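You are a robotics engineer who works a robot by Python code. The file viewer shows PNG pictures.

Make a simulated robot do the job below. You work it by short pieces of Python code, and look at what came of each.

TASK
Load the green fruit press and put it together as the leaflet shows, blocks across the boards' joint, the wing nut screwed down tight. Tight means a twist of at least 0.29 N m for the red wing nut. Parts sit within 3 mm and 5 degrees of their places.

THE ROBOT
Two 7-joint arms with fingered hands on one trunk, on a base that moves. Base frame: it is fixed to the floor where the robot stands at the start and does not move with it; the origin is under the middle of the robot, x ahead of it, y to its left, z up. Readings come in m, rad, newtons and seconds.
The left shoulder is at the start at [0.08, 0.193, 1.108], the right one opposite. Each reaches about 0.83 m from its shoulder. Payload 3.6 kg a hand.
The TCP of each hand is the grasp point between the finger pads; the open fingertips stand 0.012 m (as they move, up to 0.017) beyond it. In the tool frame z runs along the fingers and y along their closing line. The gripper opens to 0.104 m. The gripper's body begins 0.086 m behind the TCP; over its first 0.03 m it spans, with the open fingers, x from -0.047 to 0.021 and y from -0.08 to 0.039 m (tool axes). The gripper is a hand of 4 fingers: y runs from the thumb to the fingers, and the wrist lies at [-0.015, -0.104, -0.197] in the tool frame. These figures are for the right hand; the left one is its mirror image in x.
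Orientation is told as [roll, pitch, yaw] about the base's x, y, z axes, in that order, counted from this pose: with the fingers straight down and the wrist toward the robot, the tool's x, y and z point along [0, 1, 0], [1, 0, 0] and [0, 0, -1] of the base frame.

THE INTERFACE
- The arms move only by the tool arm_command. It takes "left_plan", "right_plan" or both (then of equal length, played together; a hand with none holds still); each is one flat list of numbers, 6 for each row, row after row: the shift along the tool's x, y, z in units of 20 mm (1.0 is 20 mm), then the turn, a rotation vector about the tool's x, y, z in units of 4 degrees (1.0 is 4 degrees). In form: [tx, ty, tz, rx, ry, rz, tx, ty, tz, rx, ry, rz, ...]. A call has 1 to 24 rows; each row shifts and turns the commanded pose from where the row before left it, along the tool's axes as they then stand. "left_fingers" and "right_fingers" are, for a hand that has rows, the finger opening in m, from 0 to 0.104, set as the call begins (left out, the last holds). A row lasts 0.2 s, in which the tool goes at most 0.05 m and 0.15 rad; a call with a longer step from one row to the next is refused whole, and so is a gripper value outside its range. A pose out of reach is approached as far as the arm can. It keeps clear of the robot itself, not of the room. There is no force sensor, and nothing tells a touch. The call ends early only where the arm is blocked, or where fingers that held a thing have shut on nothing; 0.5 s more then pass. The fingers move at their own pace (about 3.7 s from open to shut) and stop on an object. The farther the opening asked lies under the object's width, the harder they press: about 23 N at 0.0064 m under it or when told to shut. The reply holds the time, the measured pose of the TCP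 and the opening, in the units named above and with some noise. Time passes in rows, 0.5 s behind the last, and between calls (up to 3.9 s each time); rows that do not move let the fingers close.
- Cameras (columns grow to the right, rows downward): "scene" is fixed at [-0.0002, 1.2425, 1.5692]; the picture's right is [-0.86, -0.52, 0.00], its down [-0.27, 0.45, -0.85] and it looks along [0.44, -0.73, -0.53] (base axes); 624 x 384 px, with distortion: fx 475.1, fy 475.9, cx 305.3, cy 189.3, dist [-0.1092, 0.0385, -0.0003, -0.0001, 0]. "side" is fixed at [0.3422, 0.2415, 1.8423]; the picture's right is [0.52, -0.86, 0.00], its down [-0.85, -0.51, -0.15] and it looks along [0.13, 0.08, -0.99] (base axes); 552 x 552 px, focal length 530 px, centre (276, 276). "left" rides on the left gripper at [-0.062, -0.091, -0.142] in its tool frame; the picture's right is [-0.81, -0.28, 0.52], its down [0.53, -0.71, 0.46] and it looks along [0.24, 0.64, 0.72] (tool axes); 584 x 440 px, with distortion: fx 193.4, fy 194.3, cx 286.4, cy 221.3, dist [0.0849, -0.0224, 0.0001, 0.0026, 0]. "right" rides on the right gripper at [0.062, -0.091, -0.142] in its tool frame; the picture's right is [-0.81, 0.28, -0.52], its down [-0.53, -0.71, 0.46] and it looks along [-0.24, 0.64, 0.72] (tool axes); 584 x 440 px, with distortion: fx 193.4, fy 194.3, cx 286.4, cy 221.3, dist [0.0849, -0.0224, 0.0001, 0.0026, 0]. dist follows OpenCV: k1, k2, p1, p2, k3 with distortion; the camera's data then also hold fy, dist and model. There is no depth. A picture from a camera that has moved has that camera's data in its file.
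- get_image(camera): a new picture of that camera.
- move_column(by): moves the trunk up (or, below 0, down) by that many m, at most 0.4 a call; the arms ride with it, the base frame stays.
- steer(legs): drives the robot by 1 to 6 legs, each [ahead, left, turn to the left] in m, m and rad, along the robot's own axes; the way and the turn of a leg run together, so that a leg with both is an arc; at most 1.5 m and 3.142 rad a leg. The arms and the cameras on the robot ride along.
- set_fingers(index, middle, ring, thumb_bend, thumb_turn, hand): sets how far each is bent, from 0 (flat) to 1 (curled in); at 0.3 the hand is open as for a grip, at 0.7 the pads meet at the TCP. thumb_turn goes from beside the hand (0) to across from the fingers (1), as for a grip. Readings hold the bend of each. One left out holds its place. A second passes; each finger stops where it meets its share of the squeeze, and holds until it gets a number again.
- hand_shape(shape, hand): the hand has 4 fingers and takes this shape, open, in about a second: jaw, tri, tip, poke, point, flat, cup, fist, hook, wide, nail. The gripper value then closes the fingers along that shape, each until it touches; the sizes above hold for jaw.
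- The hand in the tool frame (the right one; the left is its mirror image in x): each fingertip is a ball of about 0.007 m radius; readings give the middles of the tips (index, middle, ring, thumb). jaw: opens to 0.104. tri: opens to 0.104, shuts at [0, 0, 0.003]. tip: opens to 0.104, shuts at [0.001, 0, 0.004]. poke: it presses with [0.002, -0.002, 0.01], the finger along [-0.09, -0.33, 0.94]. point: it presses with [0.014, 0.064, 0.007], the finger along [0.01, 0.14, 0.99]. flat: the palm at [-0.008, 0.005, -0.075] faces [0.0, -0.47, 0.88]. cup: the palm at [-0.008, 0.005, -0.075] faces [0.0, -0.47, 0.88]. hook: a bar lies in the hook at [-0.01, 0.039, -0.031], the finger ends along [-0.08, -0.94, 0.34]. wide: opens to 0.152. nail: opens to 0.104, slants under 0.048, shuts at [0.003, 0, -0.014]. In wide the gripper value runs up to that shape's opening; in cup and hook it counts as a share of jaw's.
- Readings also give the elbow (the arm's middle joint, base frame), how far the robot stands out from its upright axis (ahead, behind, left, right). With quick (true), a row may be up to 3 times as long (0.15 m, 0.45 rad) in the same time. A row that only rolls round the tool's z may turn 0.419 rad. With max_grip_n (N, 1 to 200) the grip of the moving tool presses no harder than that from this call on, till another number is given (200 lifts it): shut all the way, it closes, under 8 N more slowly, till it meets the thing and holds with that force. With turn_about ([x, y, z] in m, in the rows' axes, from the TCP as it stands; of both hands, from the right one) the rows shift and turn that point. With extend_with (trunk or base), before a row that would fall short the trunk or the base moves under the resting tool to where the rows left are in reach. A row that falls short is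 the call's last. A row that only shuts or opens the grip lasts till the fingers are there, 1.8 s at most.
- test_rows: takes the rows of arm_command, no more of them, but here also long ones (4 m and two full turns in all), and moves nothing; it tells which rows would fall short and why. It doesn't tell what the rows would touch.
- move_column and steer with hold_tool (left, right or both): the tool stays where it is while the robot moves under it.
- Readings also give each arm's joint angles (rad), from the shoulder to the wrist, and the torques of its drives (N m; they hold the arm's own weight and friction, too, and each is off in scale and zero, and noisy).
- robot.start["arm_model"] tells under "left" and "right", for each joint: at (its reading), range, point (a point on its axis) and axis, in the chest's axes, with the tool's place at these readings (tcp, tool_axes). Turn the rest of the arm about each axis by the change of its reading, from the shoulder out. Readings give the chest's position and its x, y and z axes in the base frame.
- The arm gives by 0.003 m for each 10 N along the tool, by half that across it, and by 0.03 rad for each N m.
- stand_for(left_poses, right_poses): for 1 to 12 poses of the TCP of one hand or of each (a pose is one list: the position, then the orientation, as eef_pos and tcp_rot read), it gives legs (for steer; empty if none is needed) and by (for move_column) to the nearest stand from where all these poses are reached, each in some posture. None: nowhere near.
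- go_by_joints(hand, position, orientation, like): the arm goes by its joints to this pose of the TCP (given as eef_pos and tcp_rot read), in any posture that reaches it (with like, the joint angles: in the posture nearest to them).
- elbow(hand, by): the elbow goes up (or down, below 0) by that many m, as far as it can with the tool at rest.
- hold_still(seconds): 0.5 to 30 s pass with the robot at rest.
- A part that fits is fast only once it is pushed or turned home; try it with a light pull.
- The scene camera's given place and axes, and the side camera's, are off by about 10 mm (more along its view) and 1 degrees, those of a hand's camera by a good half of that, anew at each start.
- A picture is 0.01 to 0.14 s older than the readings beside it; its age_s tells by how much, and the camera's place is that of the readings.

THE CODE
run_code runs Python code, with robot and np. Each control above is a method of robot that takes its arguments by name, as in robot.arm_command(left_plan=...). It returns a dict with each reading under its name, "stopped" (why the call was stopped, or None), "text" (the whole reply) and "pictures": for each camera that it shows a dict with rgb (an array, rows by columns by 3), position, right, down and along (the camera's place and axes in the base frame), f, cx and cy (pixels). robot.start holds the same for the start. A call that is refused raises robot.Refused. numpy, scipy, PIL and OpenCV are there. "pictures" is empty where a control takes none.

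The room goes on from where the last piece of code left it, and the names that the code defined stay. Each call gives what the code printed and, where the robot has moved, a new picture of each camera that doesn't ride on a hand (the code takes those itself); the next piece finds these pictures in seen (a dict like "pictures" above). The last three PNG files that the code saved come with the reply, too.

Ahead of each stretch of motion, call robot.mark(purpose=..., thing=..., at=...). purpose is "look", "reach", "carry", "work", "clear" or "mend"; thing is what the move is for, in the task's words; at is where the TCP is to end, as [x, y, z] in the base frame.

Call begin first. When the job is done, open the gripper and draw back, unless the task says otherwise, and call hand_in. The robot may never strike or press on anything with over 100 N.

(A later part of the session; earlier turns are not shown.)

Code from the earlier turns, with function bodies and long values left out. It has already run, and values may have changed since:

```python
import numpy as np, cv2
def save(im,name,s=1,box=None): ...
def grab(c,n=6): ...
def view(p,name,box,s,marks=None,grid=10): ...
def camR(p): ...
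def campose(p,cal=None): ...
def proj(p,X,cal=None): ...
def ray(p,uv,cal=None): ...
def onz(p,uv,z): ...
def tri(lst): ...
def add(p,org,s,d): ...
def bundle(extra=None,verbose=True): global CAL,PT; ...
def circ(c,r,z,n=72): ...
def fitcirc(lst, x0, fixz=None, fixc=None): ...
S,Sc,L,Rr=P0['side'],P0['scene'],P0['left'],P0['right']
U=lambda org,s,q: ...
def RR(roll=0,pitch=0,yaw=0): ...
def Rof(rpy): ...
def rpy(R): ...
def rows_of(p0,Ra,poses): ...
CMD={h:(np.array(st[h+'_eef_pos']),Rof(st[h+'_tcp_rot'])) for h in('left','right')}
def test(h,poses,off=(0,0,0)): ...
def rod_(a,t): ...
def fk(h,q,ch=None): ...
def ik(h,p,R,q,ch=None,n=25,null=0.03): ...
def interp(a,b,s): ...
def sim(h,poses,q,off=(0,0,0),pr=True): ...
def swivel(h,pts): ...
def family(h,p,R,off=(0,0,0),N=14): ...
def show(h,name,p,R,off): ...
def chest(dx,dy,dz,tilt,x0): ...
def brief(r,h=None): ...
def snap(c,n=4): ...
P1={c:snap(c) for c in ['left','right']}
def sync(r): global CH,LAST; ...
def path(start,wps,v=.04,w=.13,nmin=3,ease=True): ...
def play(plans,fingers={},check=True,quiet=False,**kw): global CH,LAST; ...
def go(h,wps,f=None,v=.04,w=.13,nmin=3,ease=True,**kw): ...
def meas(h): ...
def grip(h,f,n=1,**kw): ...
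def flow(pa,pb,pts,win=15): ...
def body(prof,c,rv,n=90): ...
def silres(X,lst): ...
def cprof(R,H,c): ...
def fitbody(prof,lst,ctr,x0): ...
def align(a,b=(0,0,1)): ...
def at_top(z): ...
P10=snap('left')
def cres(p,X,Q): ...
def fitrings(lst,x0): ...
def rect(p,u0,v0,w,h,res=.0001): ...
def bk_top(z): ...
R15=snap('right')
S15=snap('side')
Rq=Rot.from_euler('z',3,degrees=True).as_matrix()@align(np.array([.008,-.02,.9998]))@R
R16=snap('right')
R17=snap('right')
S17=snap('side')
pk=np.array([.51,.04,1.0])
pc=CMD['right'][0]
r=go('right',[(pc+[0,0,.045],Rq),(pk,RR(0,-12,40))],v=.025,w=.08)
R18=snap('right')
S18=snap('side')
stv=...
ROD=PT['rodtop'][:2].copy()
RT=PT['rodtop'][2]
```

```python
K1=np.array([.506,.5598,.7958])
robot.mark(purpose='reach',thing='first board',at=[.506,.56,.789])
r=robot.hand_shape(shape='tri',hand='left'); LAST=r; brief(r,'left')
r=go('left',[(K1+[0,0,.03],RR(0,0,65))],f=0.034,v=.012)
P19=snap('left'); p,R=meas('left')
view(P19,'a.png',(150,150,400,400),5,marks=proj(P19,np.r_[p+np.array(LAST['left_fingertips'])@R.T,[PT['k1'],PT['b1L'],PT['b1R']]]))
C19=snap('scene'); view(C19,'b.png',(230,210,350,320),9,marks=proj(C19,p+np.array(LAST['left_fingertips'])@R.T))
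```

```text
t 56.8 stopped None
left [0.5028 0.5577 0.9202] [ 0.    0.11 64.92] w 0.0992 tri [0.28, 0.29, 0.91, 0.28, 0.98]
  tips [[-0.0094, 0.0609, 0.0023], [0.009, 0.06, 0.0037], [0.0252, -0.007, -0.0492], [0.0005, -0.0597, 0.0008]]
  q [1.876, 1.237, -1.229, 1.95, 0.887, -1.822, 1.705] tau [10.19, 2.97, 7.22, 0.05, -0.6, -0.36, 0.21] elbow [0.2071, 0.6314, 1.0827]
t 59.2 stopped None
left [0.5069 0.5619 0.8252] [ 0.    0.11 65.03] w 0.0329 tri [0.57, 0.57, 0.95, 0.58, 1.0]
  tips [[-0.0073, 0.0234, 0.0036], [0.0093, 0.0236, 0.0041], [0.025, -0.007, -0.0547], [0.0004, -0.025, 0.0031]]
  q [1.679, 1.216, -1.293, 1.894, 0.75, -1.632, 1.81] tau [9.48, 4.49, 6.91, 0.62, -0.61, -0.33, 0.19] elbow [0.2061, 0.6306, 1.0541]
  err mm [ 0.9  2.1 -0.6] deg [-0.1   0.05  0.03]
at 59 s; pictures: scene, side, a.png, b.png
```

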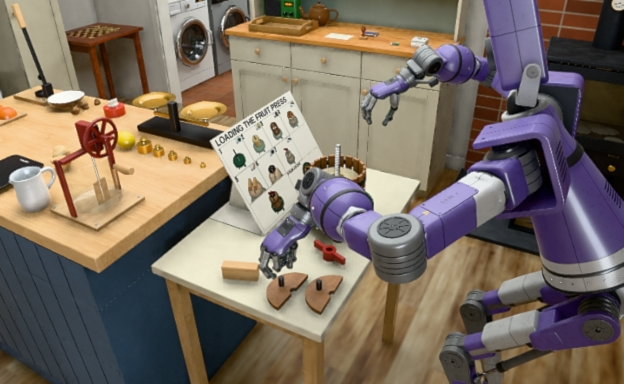

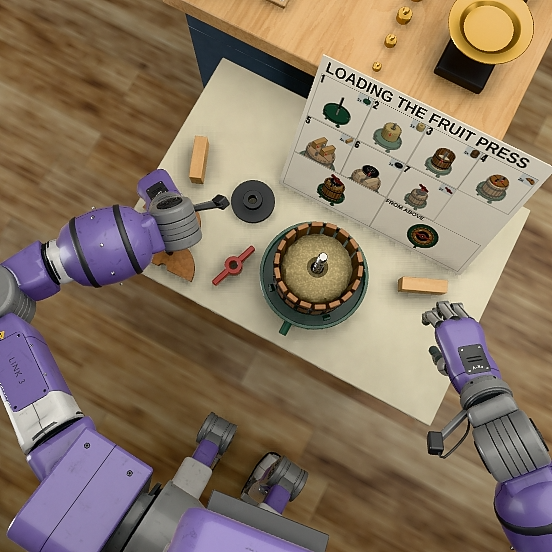

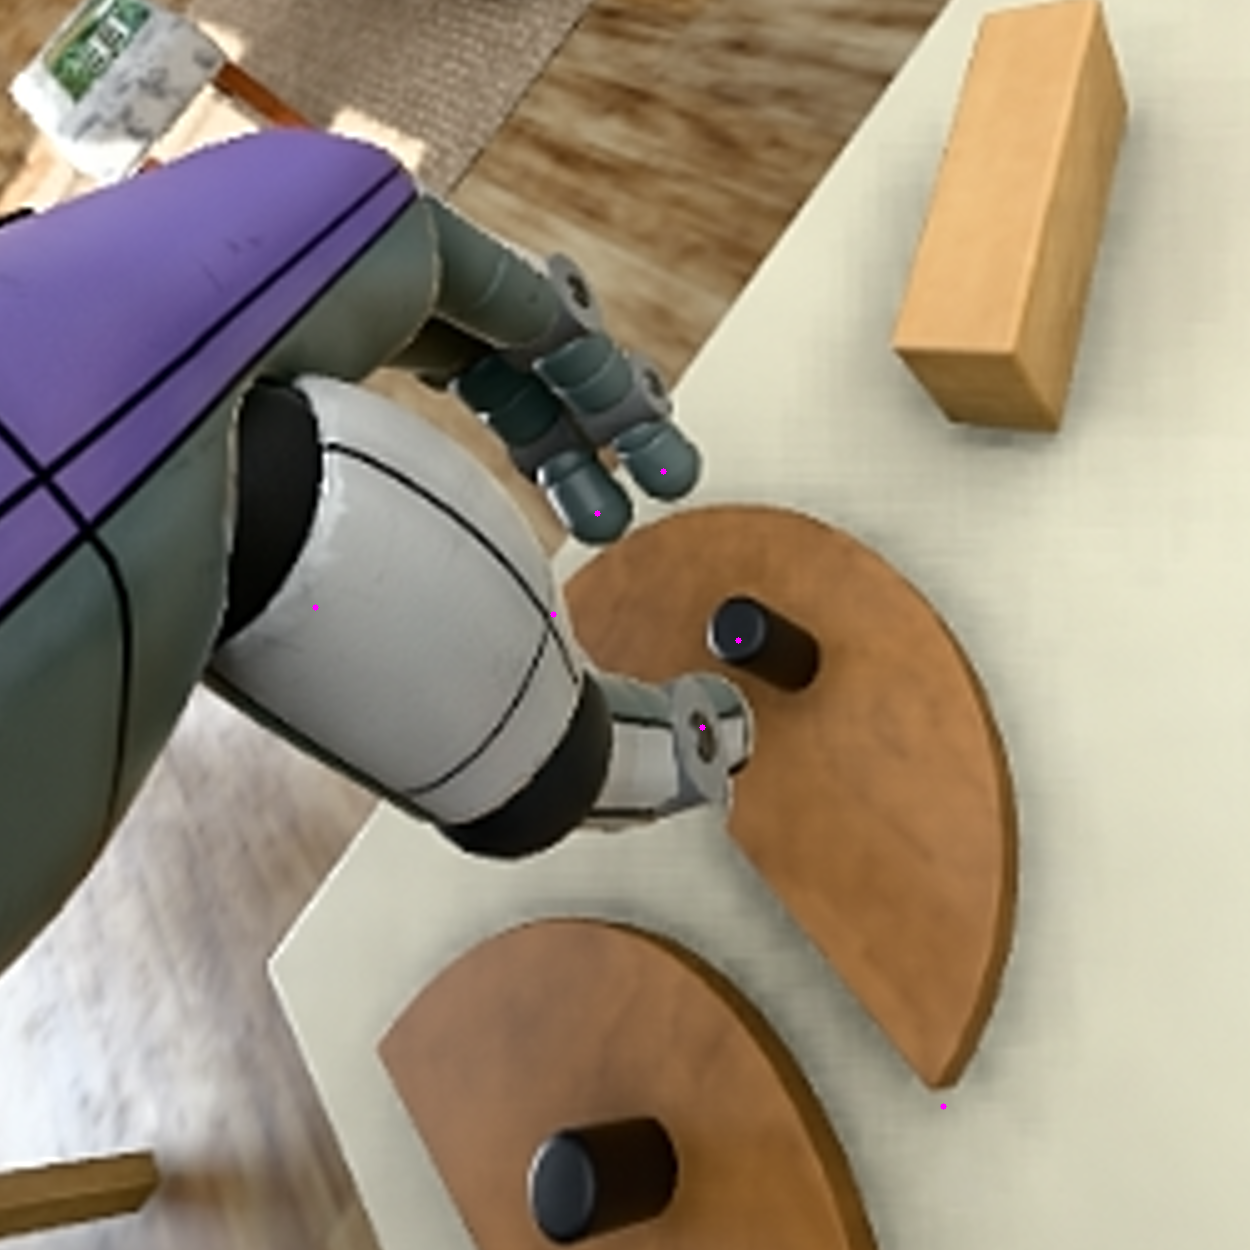

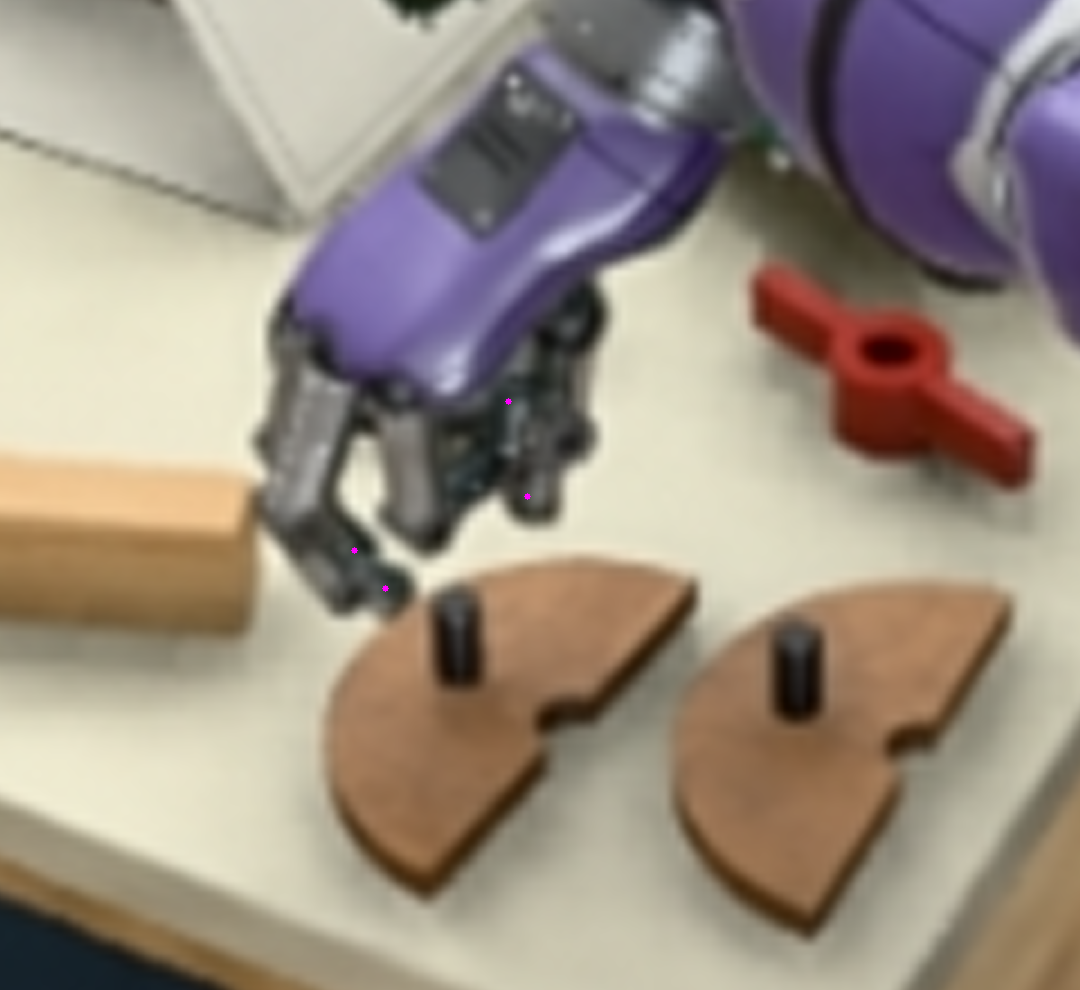

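```python
print([robot.get_image(camera='left')['pictures']['left']['position'] for i in range(3)])
p,R=meas('left')
print('fk',fk('left',LAST['left_joint angles'])[0],p)
for k,q,z in [('k1',(737,628),.7958),('k2',(563,1184),.7958),('b1R',(933,1087),.768),('b2L',(378,1048),.768),('A4',(893,348),.797),('A3',(1016,353),.797),('A1',(984,17),.797)]:
    X=onz(P19,U((150,150),5,q),z); print(k,X,X-PT[k],'tool',R.T@(X-p))
```

```text
[array([0.5247, 0.4545, 0.9678]), array([0.5247, 0.4545, 0.9678]), array([0.5247, 0.4545, 0.9678])]
fk [0.5065 0.5613 0.8256] [0.5069 0.5619 0.8252]
k1 [0.5078 0.5611 0.7958] [0.0016 0.0015 0.0006] tool [-0.0011 -0.0003  0.0294]
k2 [0.423  0.5256 0.7958] [ 0.0013  0.0017 -0.0002] tool [ 0.0608 -0.0683  0.0295]
b1R [0.472  0.4962 0.768 ] [0.0009 0.0024 0.0009] tool [ 0.0039 -0.0742  0.0573]
b2L [0.3804 0.5879 0.768 ] [-0.0011  0.0015  0.    ] tool [ 0.1256 -0.0297  0.0573]
A4 [0.5733 0.5713 0.797 ] [ 0.0018  0.0018 -0.0002] tool [-0.0563  0.0366  0.0281]
A3 [0.5842 0.5483 0.797 ] [ 0.0023  0.0006 -0.0001] tool [-0.0758  0.0204  0.0282]
A1 [0.6544 0.6086 0.797 ] [ 0.0015  0.0015 -0.    ] tool [-0.114   0.1047  0.028 ]
at 59 s; pictures: none, as the robot has not moved
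```

```python
Rk=RR(0,0,65); gk=CMD['left'][0]+Rk@np.array([-.0026,-.0012,0]); gk[2]=.7885
r=go('left',[(gk,Rk)],v=.012)
r=robot.set_fingers(index=.8,middle=.8,thumb_bend=.8,ring=.45,hand='left'); LAST=r; brief(r,'left')
P20=snap('left'); p,R=meas('left')
view(P20,'a.png',(150,150,400,400),5,marks=proj(P20,np.r_[p+np.array(LAST['left_fingertips'])@R.T,[PT['k1'],PT['b1L'],PT['b1R']]]))
C20=snap('scene'); view(C20,'b.png',(230,210,350,320),9,marks=proj(C20,np.array([PT['k1'],PT['b1L'],PT['b1R']])))
```

```text
t 60.7 stopped None
left [0.5074 0.5568 0.7896] [ 0.    0.11 64.92] w 0.0329 tri [0.57, 0.57, 0.95, 0.58, 1.0]
  tips [[-0.0073, 0.0234, 0.0036], [0.0093, 0.0236, 0.0041], [0.025, -0.007, -0.0547], [0.0004, -0.025, 0.0031]]
  q [1.644, 1.183, -1.36, 1.855, 0.703, -1.566, 1.868] tau [9.89, 5.2, 6.82, 0.76, -0.56, -0.46, 0.19] elbow [0.2084, 0.6255, 1.0449]
  err mm [-0.4 -0.8  1.1] deg [-0.1   0.05 -0.08]
t 61.9 stopped None
left [0.5074 0.5569 0.7896] [-0.06 -0.06 64.8 ] w 0.0012 fingers [0.64, 0.73, 0.81, 0.71, 1.0]
  tips [[-0.0089, 0.0157, 0.0028], [0.0111, 0.0048, -0.0037], [0.0255, 0.0011, -0.0327], [-0.0037, 0.0016, -0.0011]]
  q [1.642, 1.185, -1.358, 1.855, 0.702, -1.564, 1.869] tau [9.44, 5.01, 6.44, 0.64, -0.51, -0.51, 0.2] elbow [0.2084, 0.6255, 1.0449]
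at 62 s; pictures: scene, side, a.png, b.png
```

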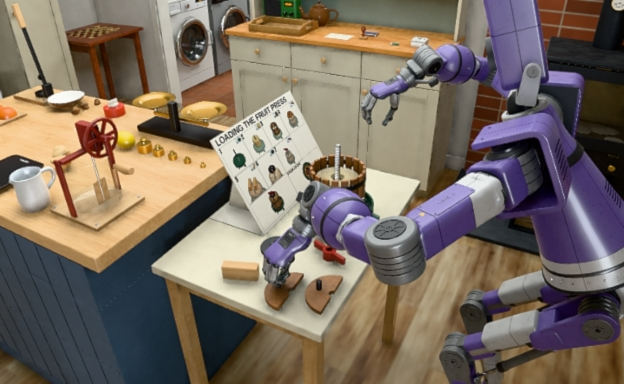

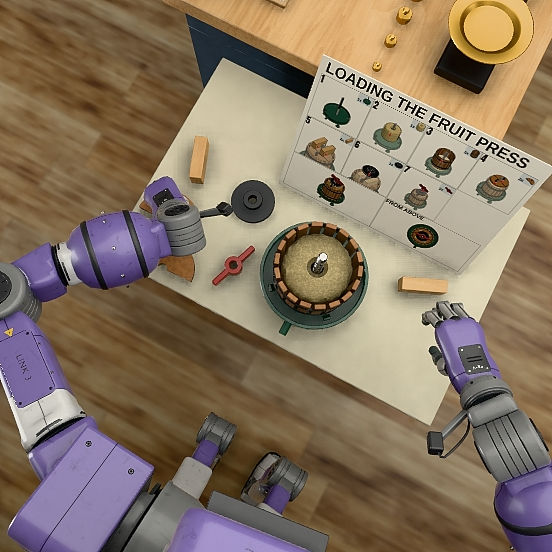

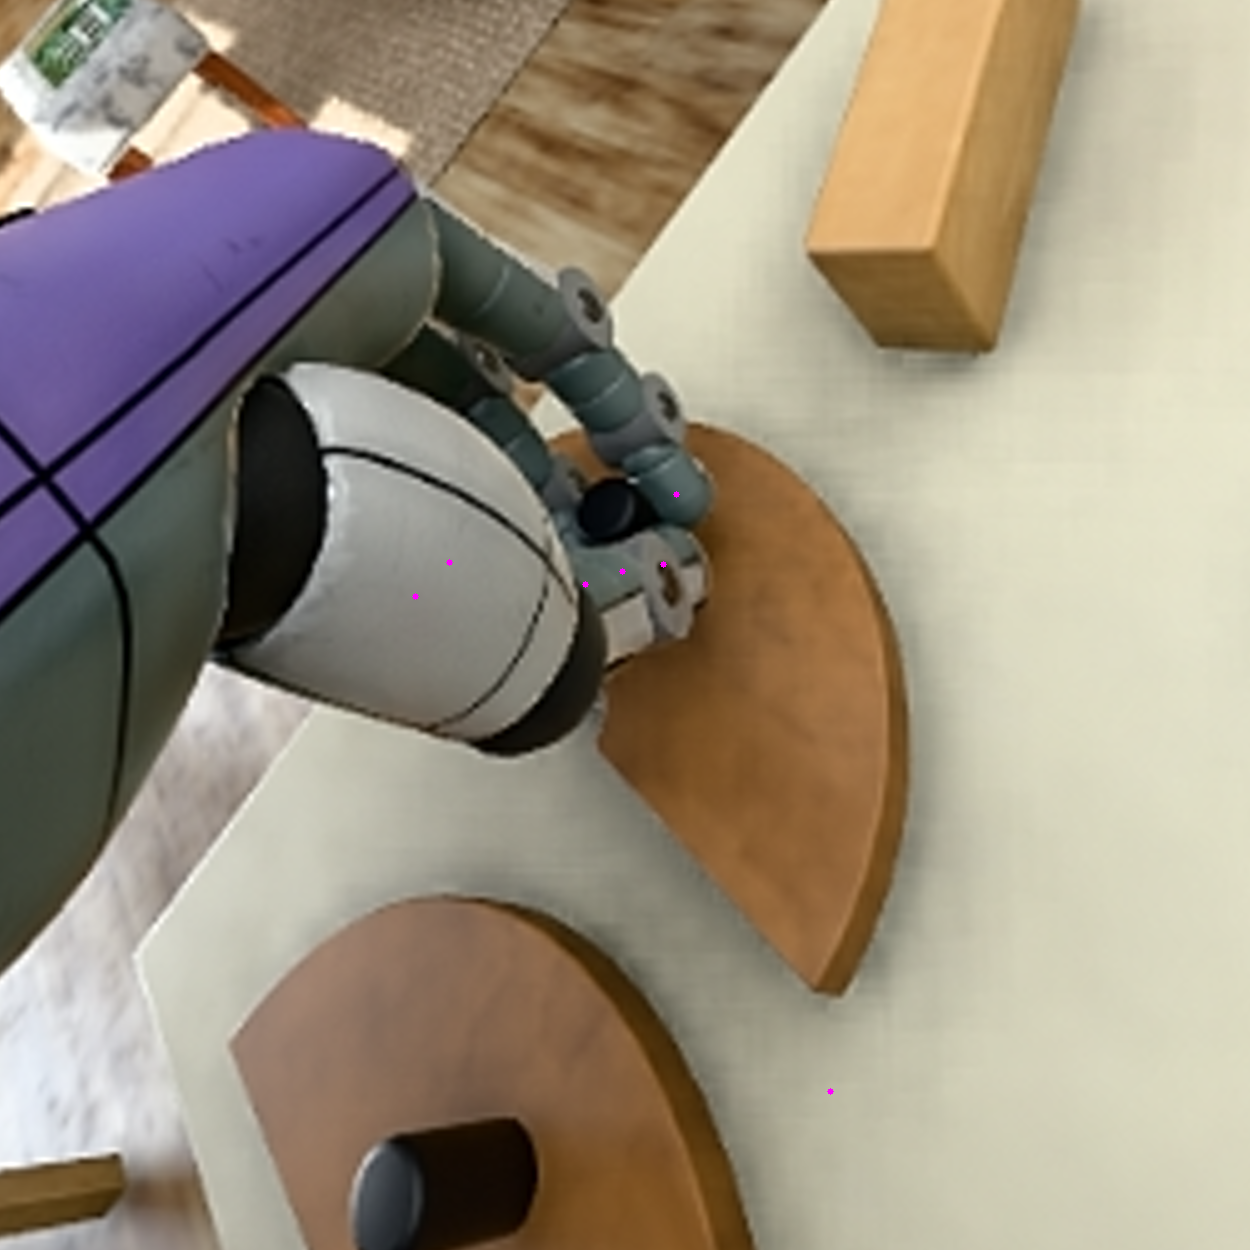

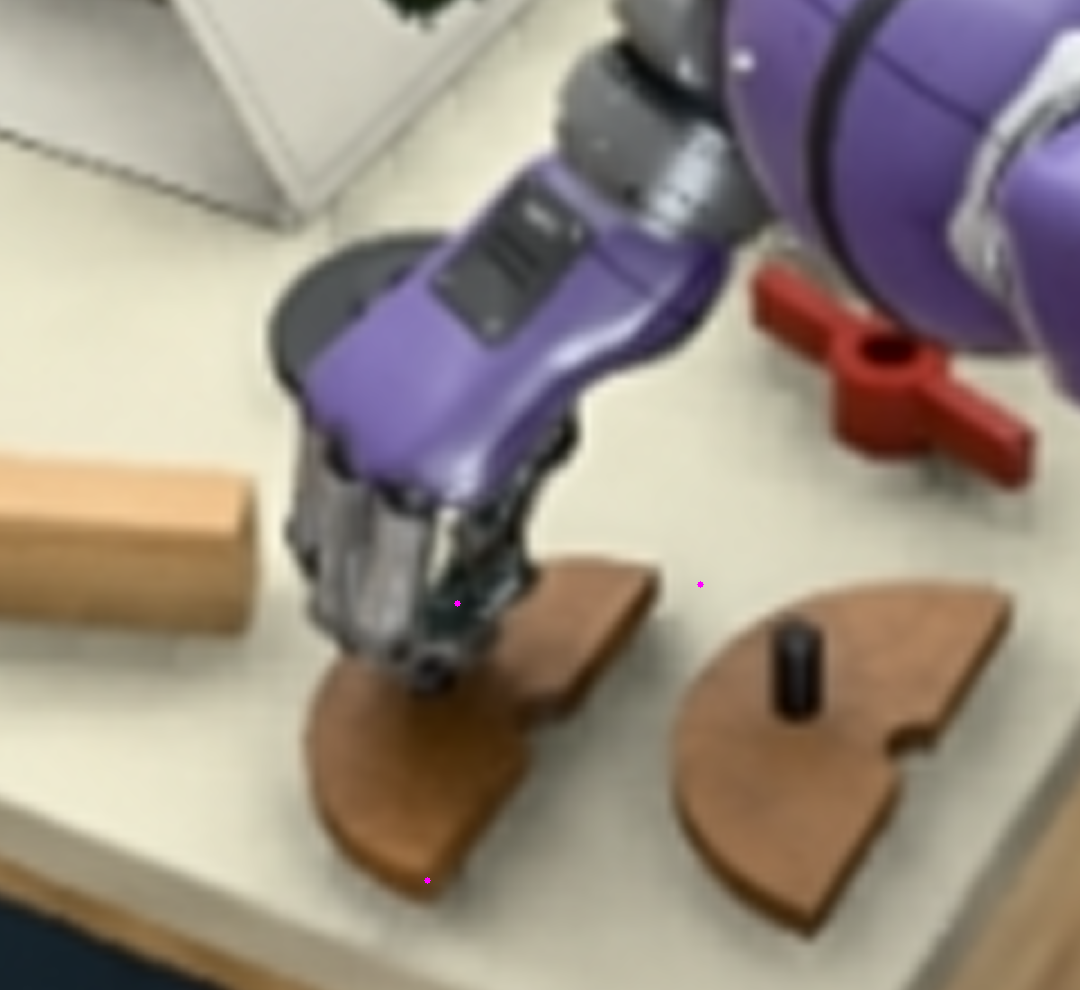

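```python
robot.mark(purpose='mend',thing='first board',at=[.51,.57,.789])
r=robot.hand_shape(shape='jaw',hand='left'); LAST=r; brief(r,'left')
P21=snap('left'); p,R=meas('left')
view(P21,'a.png',(150,150,400,400),5,marks=proj(P21,np.array([PT['k1'],PT['b1L'],PT['b1R']])))
C21=snap('scene'); view(C21,'b.png',(230,210,350,320),9,marks=proj(C20,np.array([PT['k1'],PT['b1L'],PT['b1R']])))
```

```text
t 62.8 stopped None
left [0.5073 0.5574 0.7888] [ 0.06  0.06 64.8 ] w 0.0959 jaw [0.33, 0.34, 0.33, 0.33, 0.98]
  tips [[-0.0057, 0.0571, 0.0029], [0.0122, 0.0527, 0.0058], [0.0279, 0.0552, 0.0005], [-0.0003, -0.0566, 0.0016]]
  q [1.642, 1.183, -1.36, 1.854, 0.703, -1.564, 1.868] tau [10.16, 4.43, 6.91, 0.59, -0.55, -0.5, 0.15] elbow [0.2129, 0.6226, 1.0441]
at 63 s; pictures: scene, side, a.png, b.png
```

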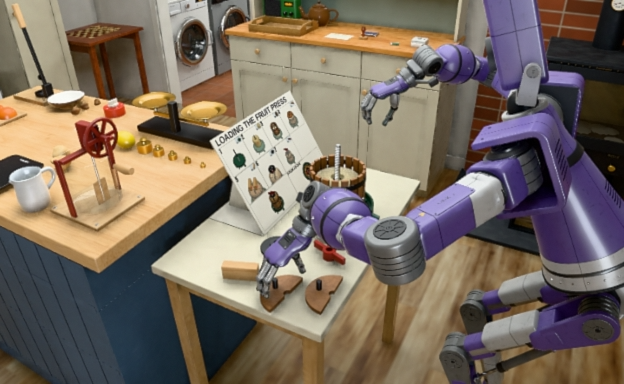

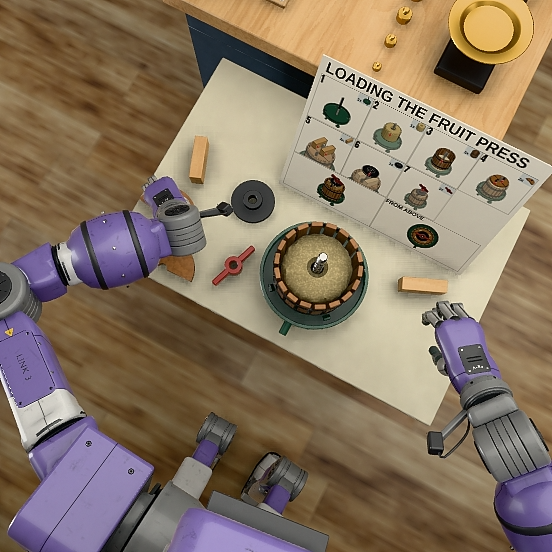

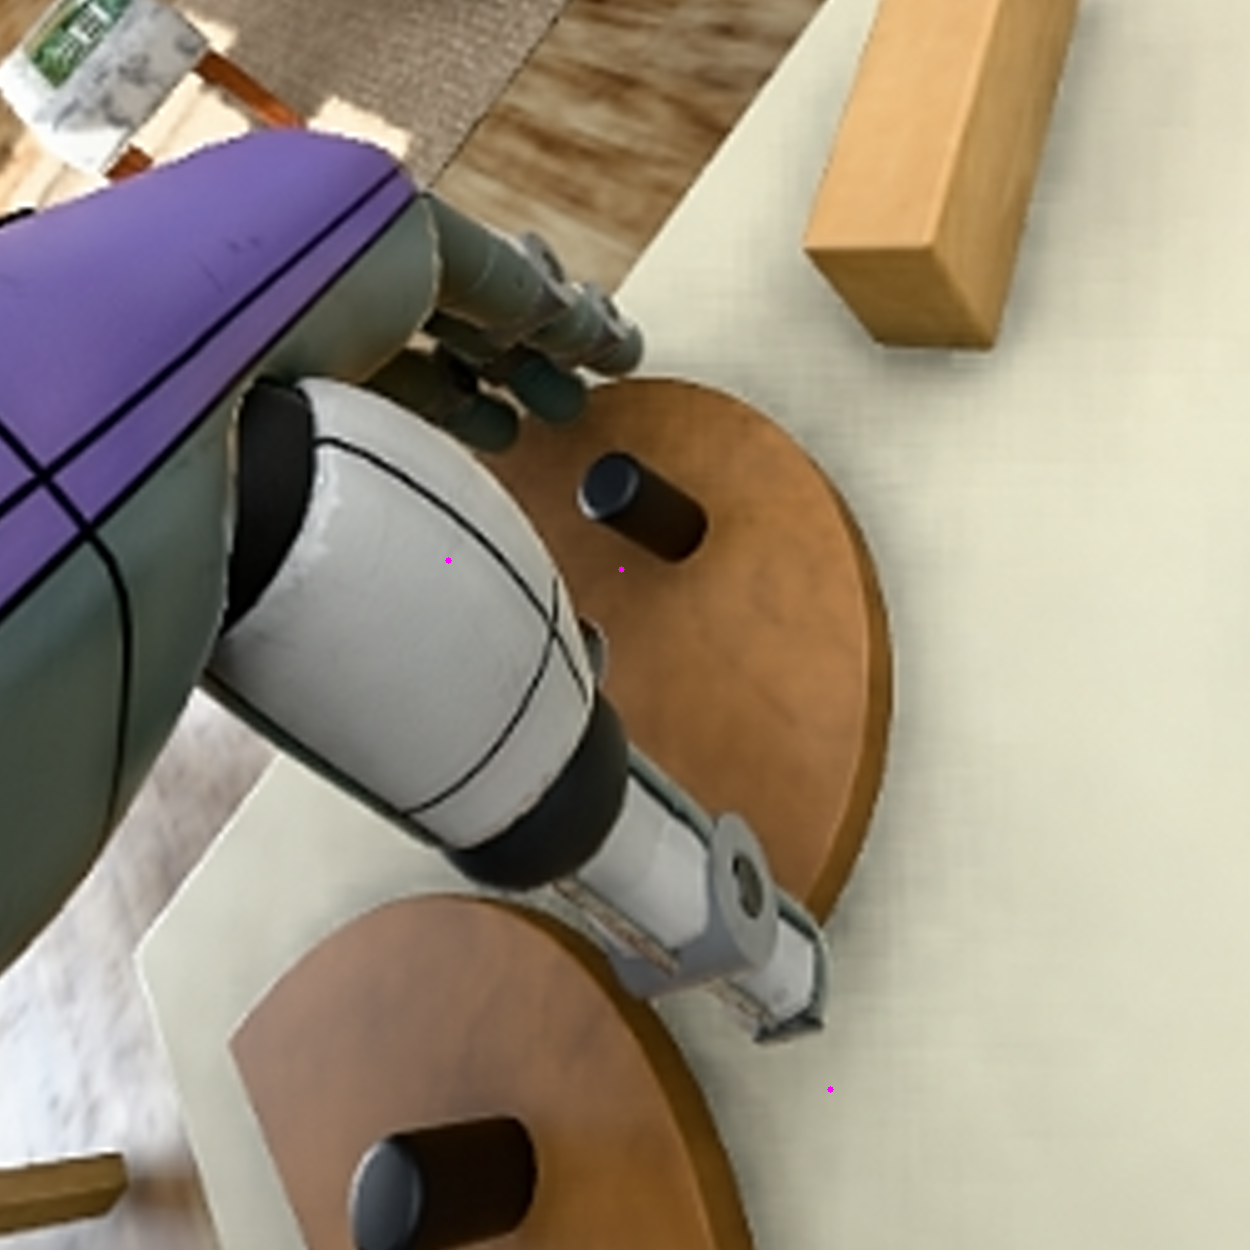

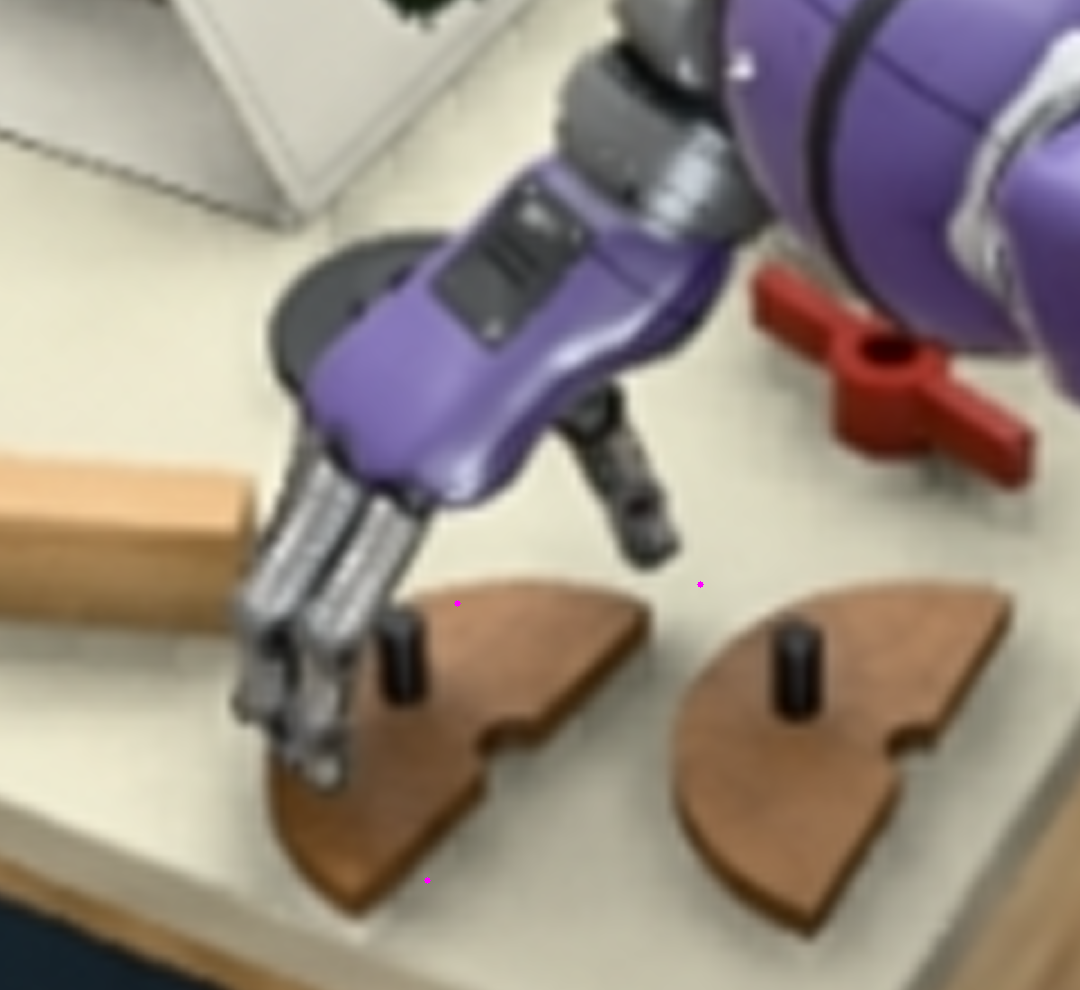

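```python
kk=onz(P21,U((150,150),5,(609,486)),.7958); print(kk,R.T@(kk-p))
print('k2',onz(P21,U((150,150),5,(387,1195)),.7958)-PT['k2'],'A4',onz(P21,U((150,150),5,(805,249)),.797)-PT['A4'])
e1=onz(C21,U((230,210),9,(356,899)),.768); e2=onz(C21,U((230,210),9,(651,606)),.768); print(e1,e2,np.degrees(np.arctan2(*(e1-e2)[1::-1]))-90, onz(C21,U((230,210),9,(402,621)),.7958))
Rk=RR(0,0,62); gk=CMD['left'][0]+(kk-p)-Rk@np.array([.002,.0015,0]); gk[2]=.788
print(gk)
r=go('left',[(gk,Rk)],f=.026,v=.005,nmin=6)
P22=snap('left'); p,R=meas('left')
view(P22,'a.png',(230,200,340,310),10,marks=proj(P22,np.r_[p+np.array(LAST['left_fingertips'])@R.T,[p+R@[.002,.0015,p[2]-.7958],p+R@[.002,.0015,.004]]]))
```

```text
[0.5155 0.5735 0.7958] [-0.0006  0.018  -0.007 ]
k2 [ 0.0007  0.0009 -0.0002] A4 [ 0.0015  0.0006 -0.0002]
[0.4838 0.6406 0.768 ] [0.4775 0.5093 0.768 ] -2.756471861897623 [0.5144 0.5735 0.7958]
[0.5171 0.5714 0.788 ]
t 64.6 stopped None
left [0.516  0.5702 0.787 ] [ 0.06  0.17 62.28] w 0.0281 jaw [0.61, 0.6, 0.6, 0.6, 1.0]
  tips [[-0.0056, 0.0188, 0.0039], [0.0107, 0.0207, 0.0031], [0.0268, 0.0212, 0.0002], [-0.0009, -0.0177, 0.0018]]
  q [1.641, 1.194, -1.353, 1.803, 0.702, -1.492, 1.789] tau [9.67, 5.13, 6.87, 0.86, -0.69, -0.42, 0.26] elbow [0.2077, 0.624, 1.0464]
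  err mm [-1.1 -1.2 -1. ] deg [-0.13  0.13  0.28]
at 65 s; pictures: scene, side, a.png
```

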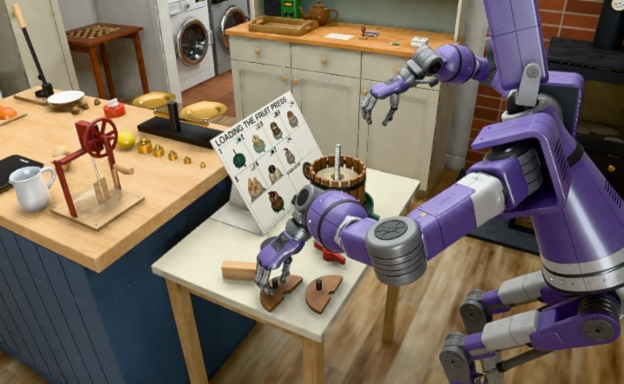

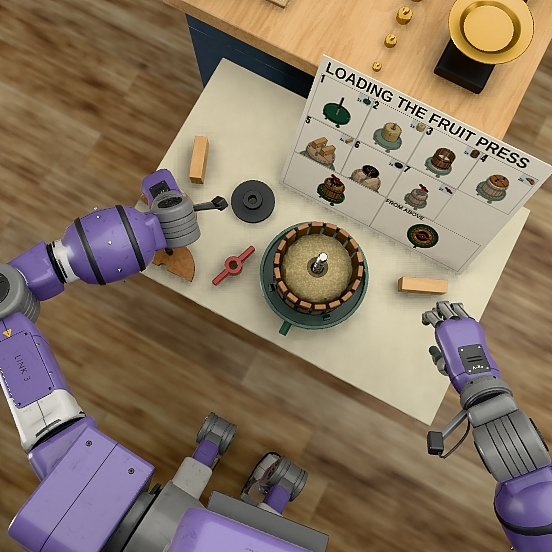

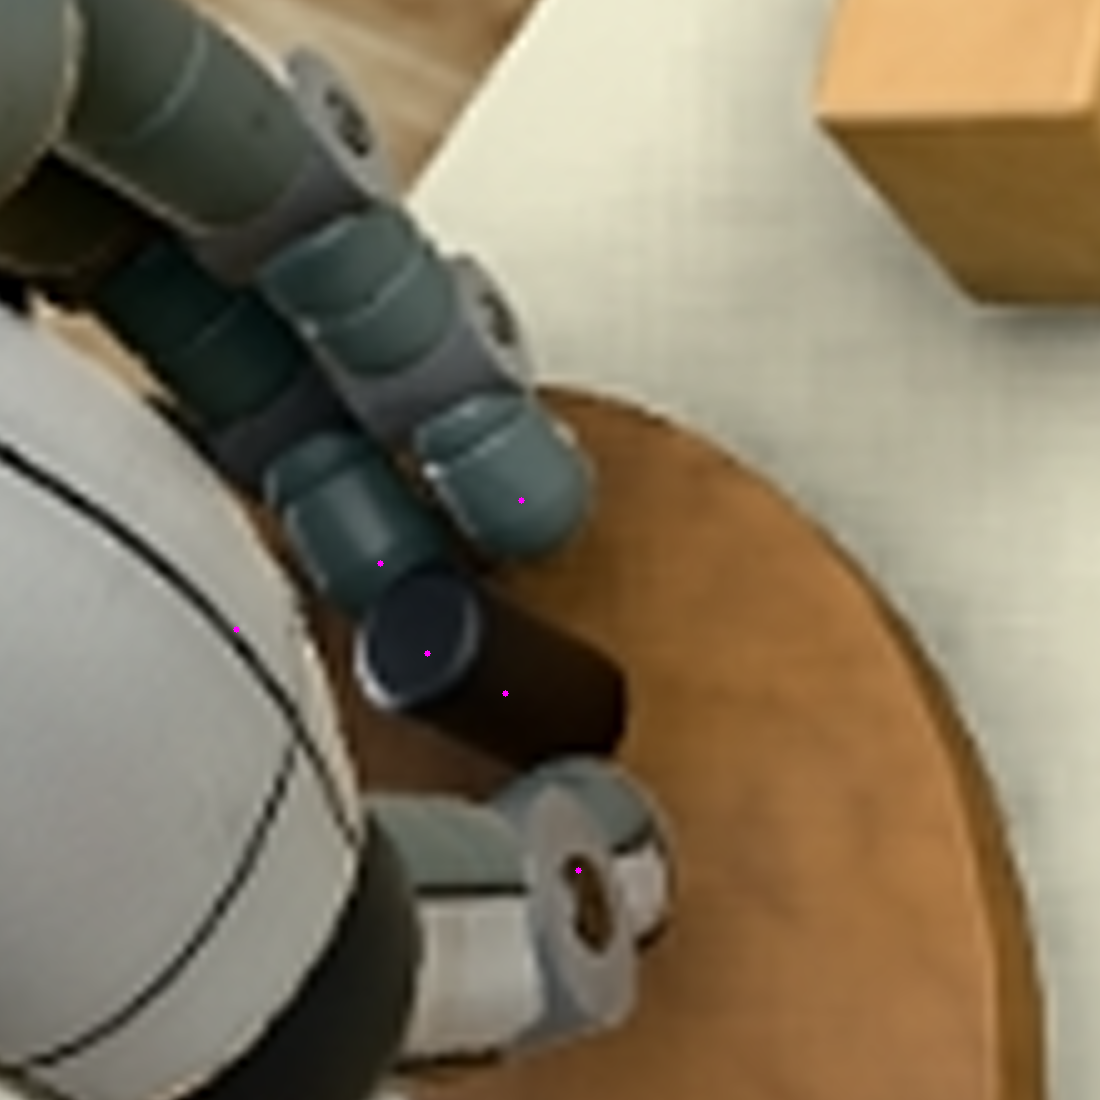

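```python
r=grip('left',0.0,1,max_grip_n=5)
P23=snap('left'); p,R=meas('left')
view(P23,'a.png',(200,190,350,380),6,marks=proj(P23,np.r_[p+np.array(LAST['left_fingertips'])@R.T]))
```

```text
t 66.2 stopped None
left [0.5159 0.5699 0.7871] [ 0.06  0.17 62.28] w 0.006 jaw [0.69, 0.68, 0.71, 0.66, 1.0]
  tips [[-0.0064, 0.0068, 0.0043], [0.0109, 0.0096, 0.0035], [0.0267, 0.0036, -0.0004], [-0.0001, -0.0126, 0.0031]]
  q [1.641, 1.194, -1.353, 1.803, 0.702, -1.494, 1.789] tau [10.07, 5.71, 6.67, 0.33, -0.68, -0.39, 0.26] elbow [0.2099, 0.6238, 1.0469]
  err mm [-1.2 -1.5 -0.9] deg [-0.13  0.13  0.28]
at 66 s; pictures: scene, side, a.png
```

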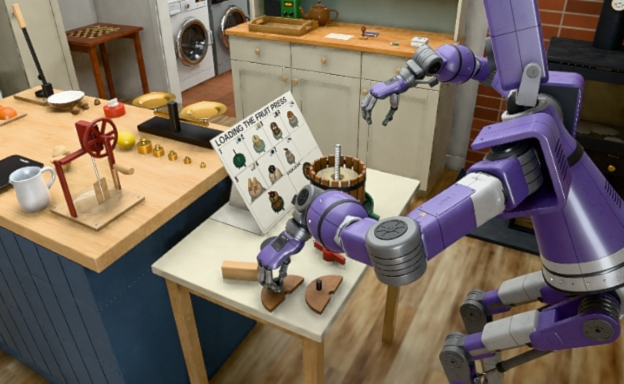

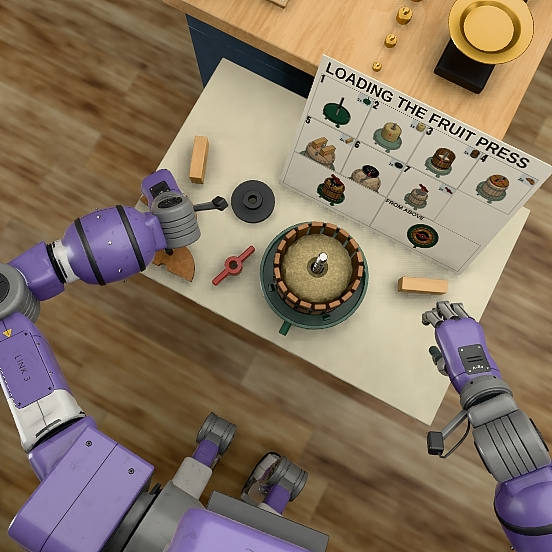

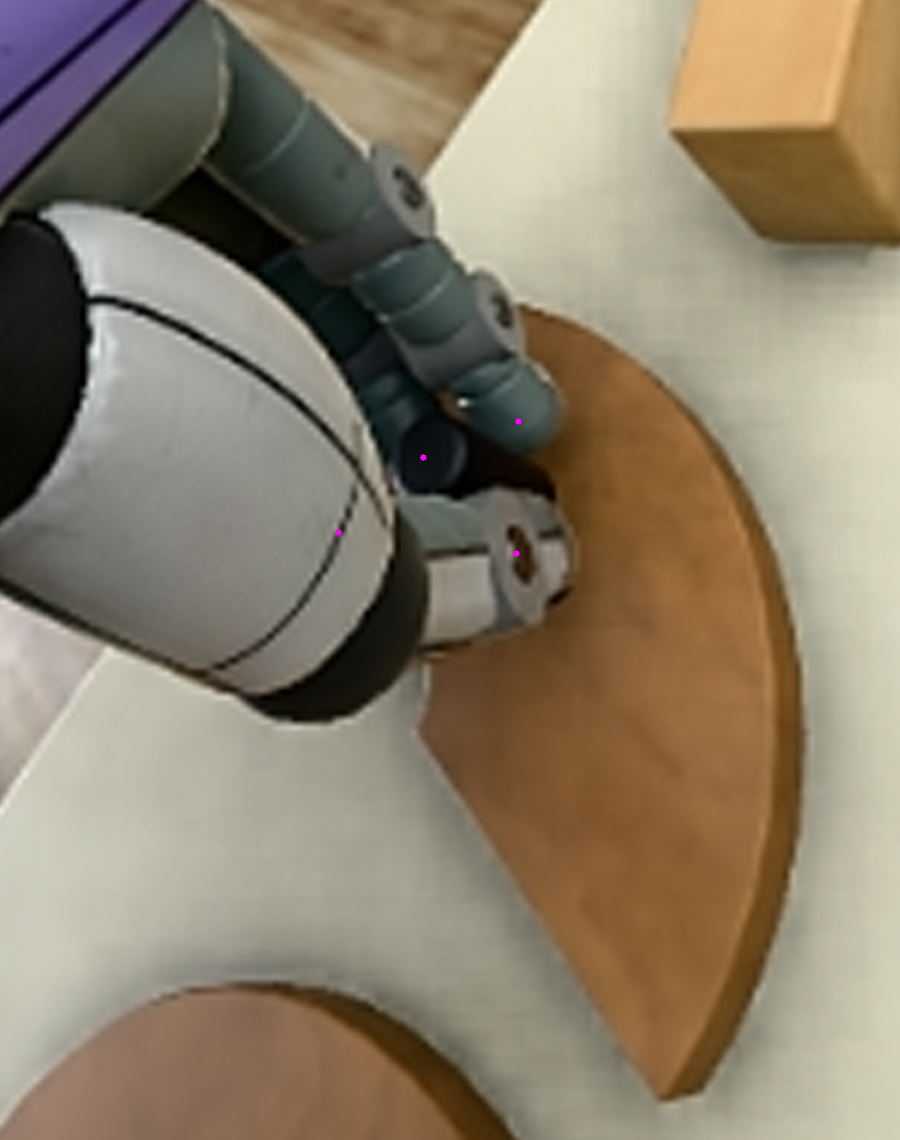

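```python
robot.mark(purpose='carry',thing='first board',at=[.489,.247,.943])
r=go('left',[(gk+[0,-.004,.05],Rk)],v=.012)
P24=snap('left'); C24=snap('scene'); R24=snap('right'); p,R=meas('left')
view(P24,'a.png',(200,190,350,380),6)
view(C24,'b.png',(240,230,330,310),12)
view(R24,'c.png',(60,50,160,140),10)
```

```text
STOP/EXTRA stopped in row 6 (left hand): the held thing left the tool; the commanded pose is now the measured one {'stopped in row 6 (left hand)': 'the held thing left the tool; the commanded pose is now the measured one'}
t 68.1 stopped stopped in row 6 (left hand): the held thing left the tool; the commanded pose is now the measured one
left [0.5171 0.5669 0.8382] [-0.06  0.06 61.88] w 0.0 jaw [0.69, 0.71, 0.71, 0.7, 1.0]
  tips [[-0.0054, 0.0042, 0.0054], [0.0112, 0.0032, 0.0036], [0.0269, 0.0038, 0.0004], [0.0002, -0.0068, 0.0031]]
  q [1.707, 1.22, -1.286, 1.869, 0.763, -1.599, 1.726] tau [10.21, 4.21, 7.02, 0.41, -0.59, -0.33, 0.21] elbow [0.2031, 0.6284, 1.0586]
  err mm [0. 0. 0.] deg [0. 0. 0.]
at 68 s; pictures: scene, side, a.png, b.png, c.png
```

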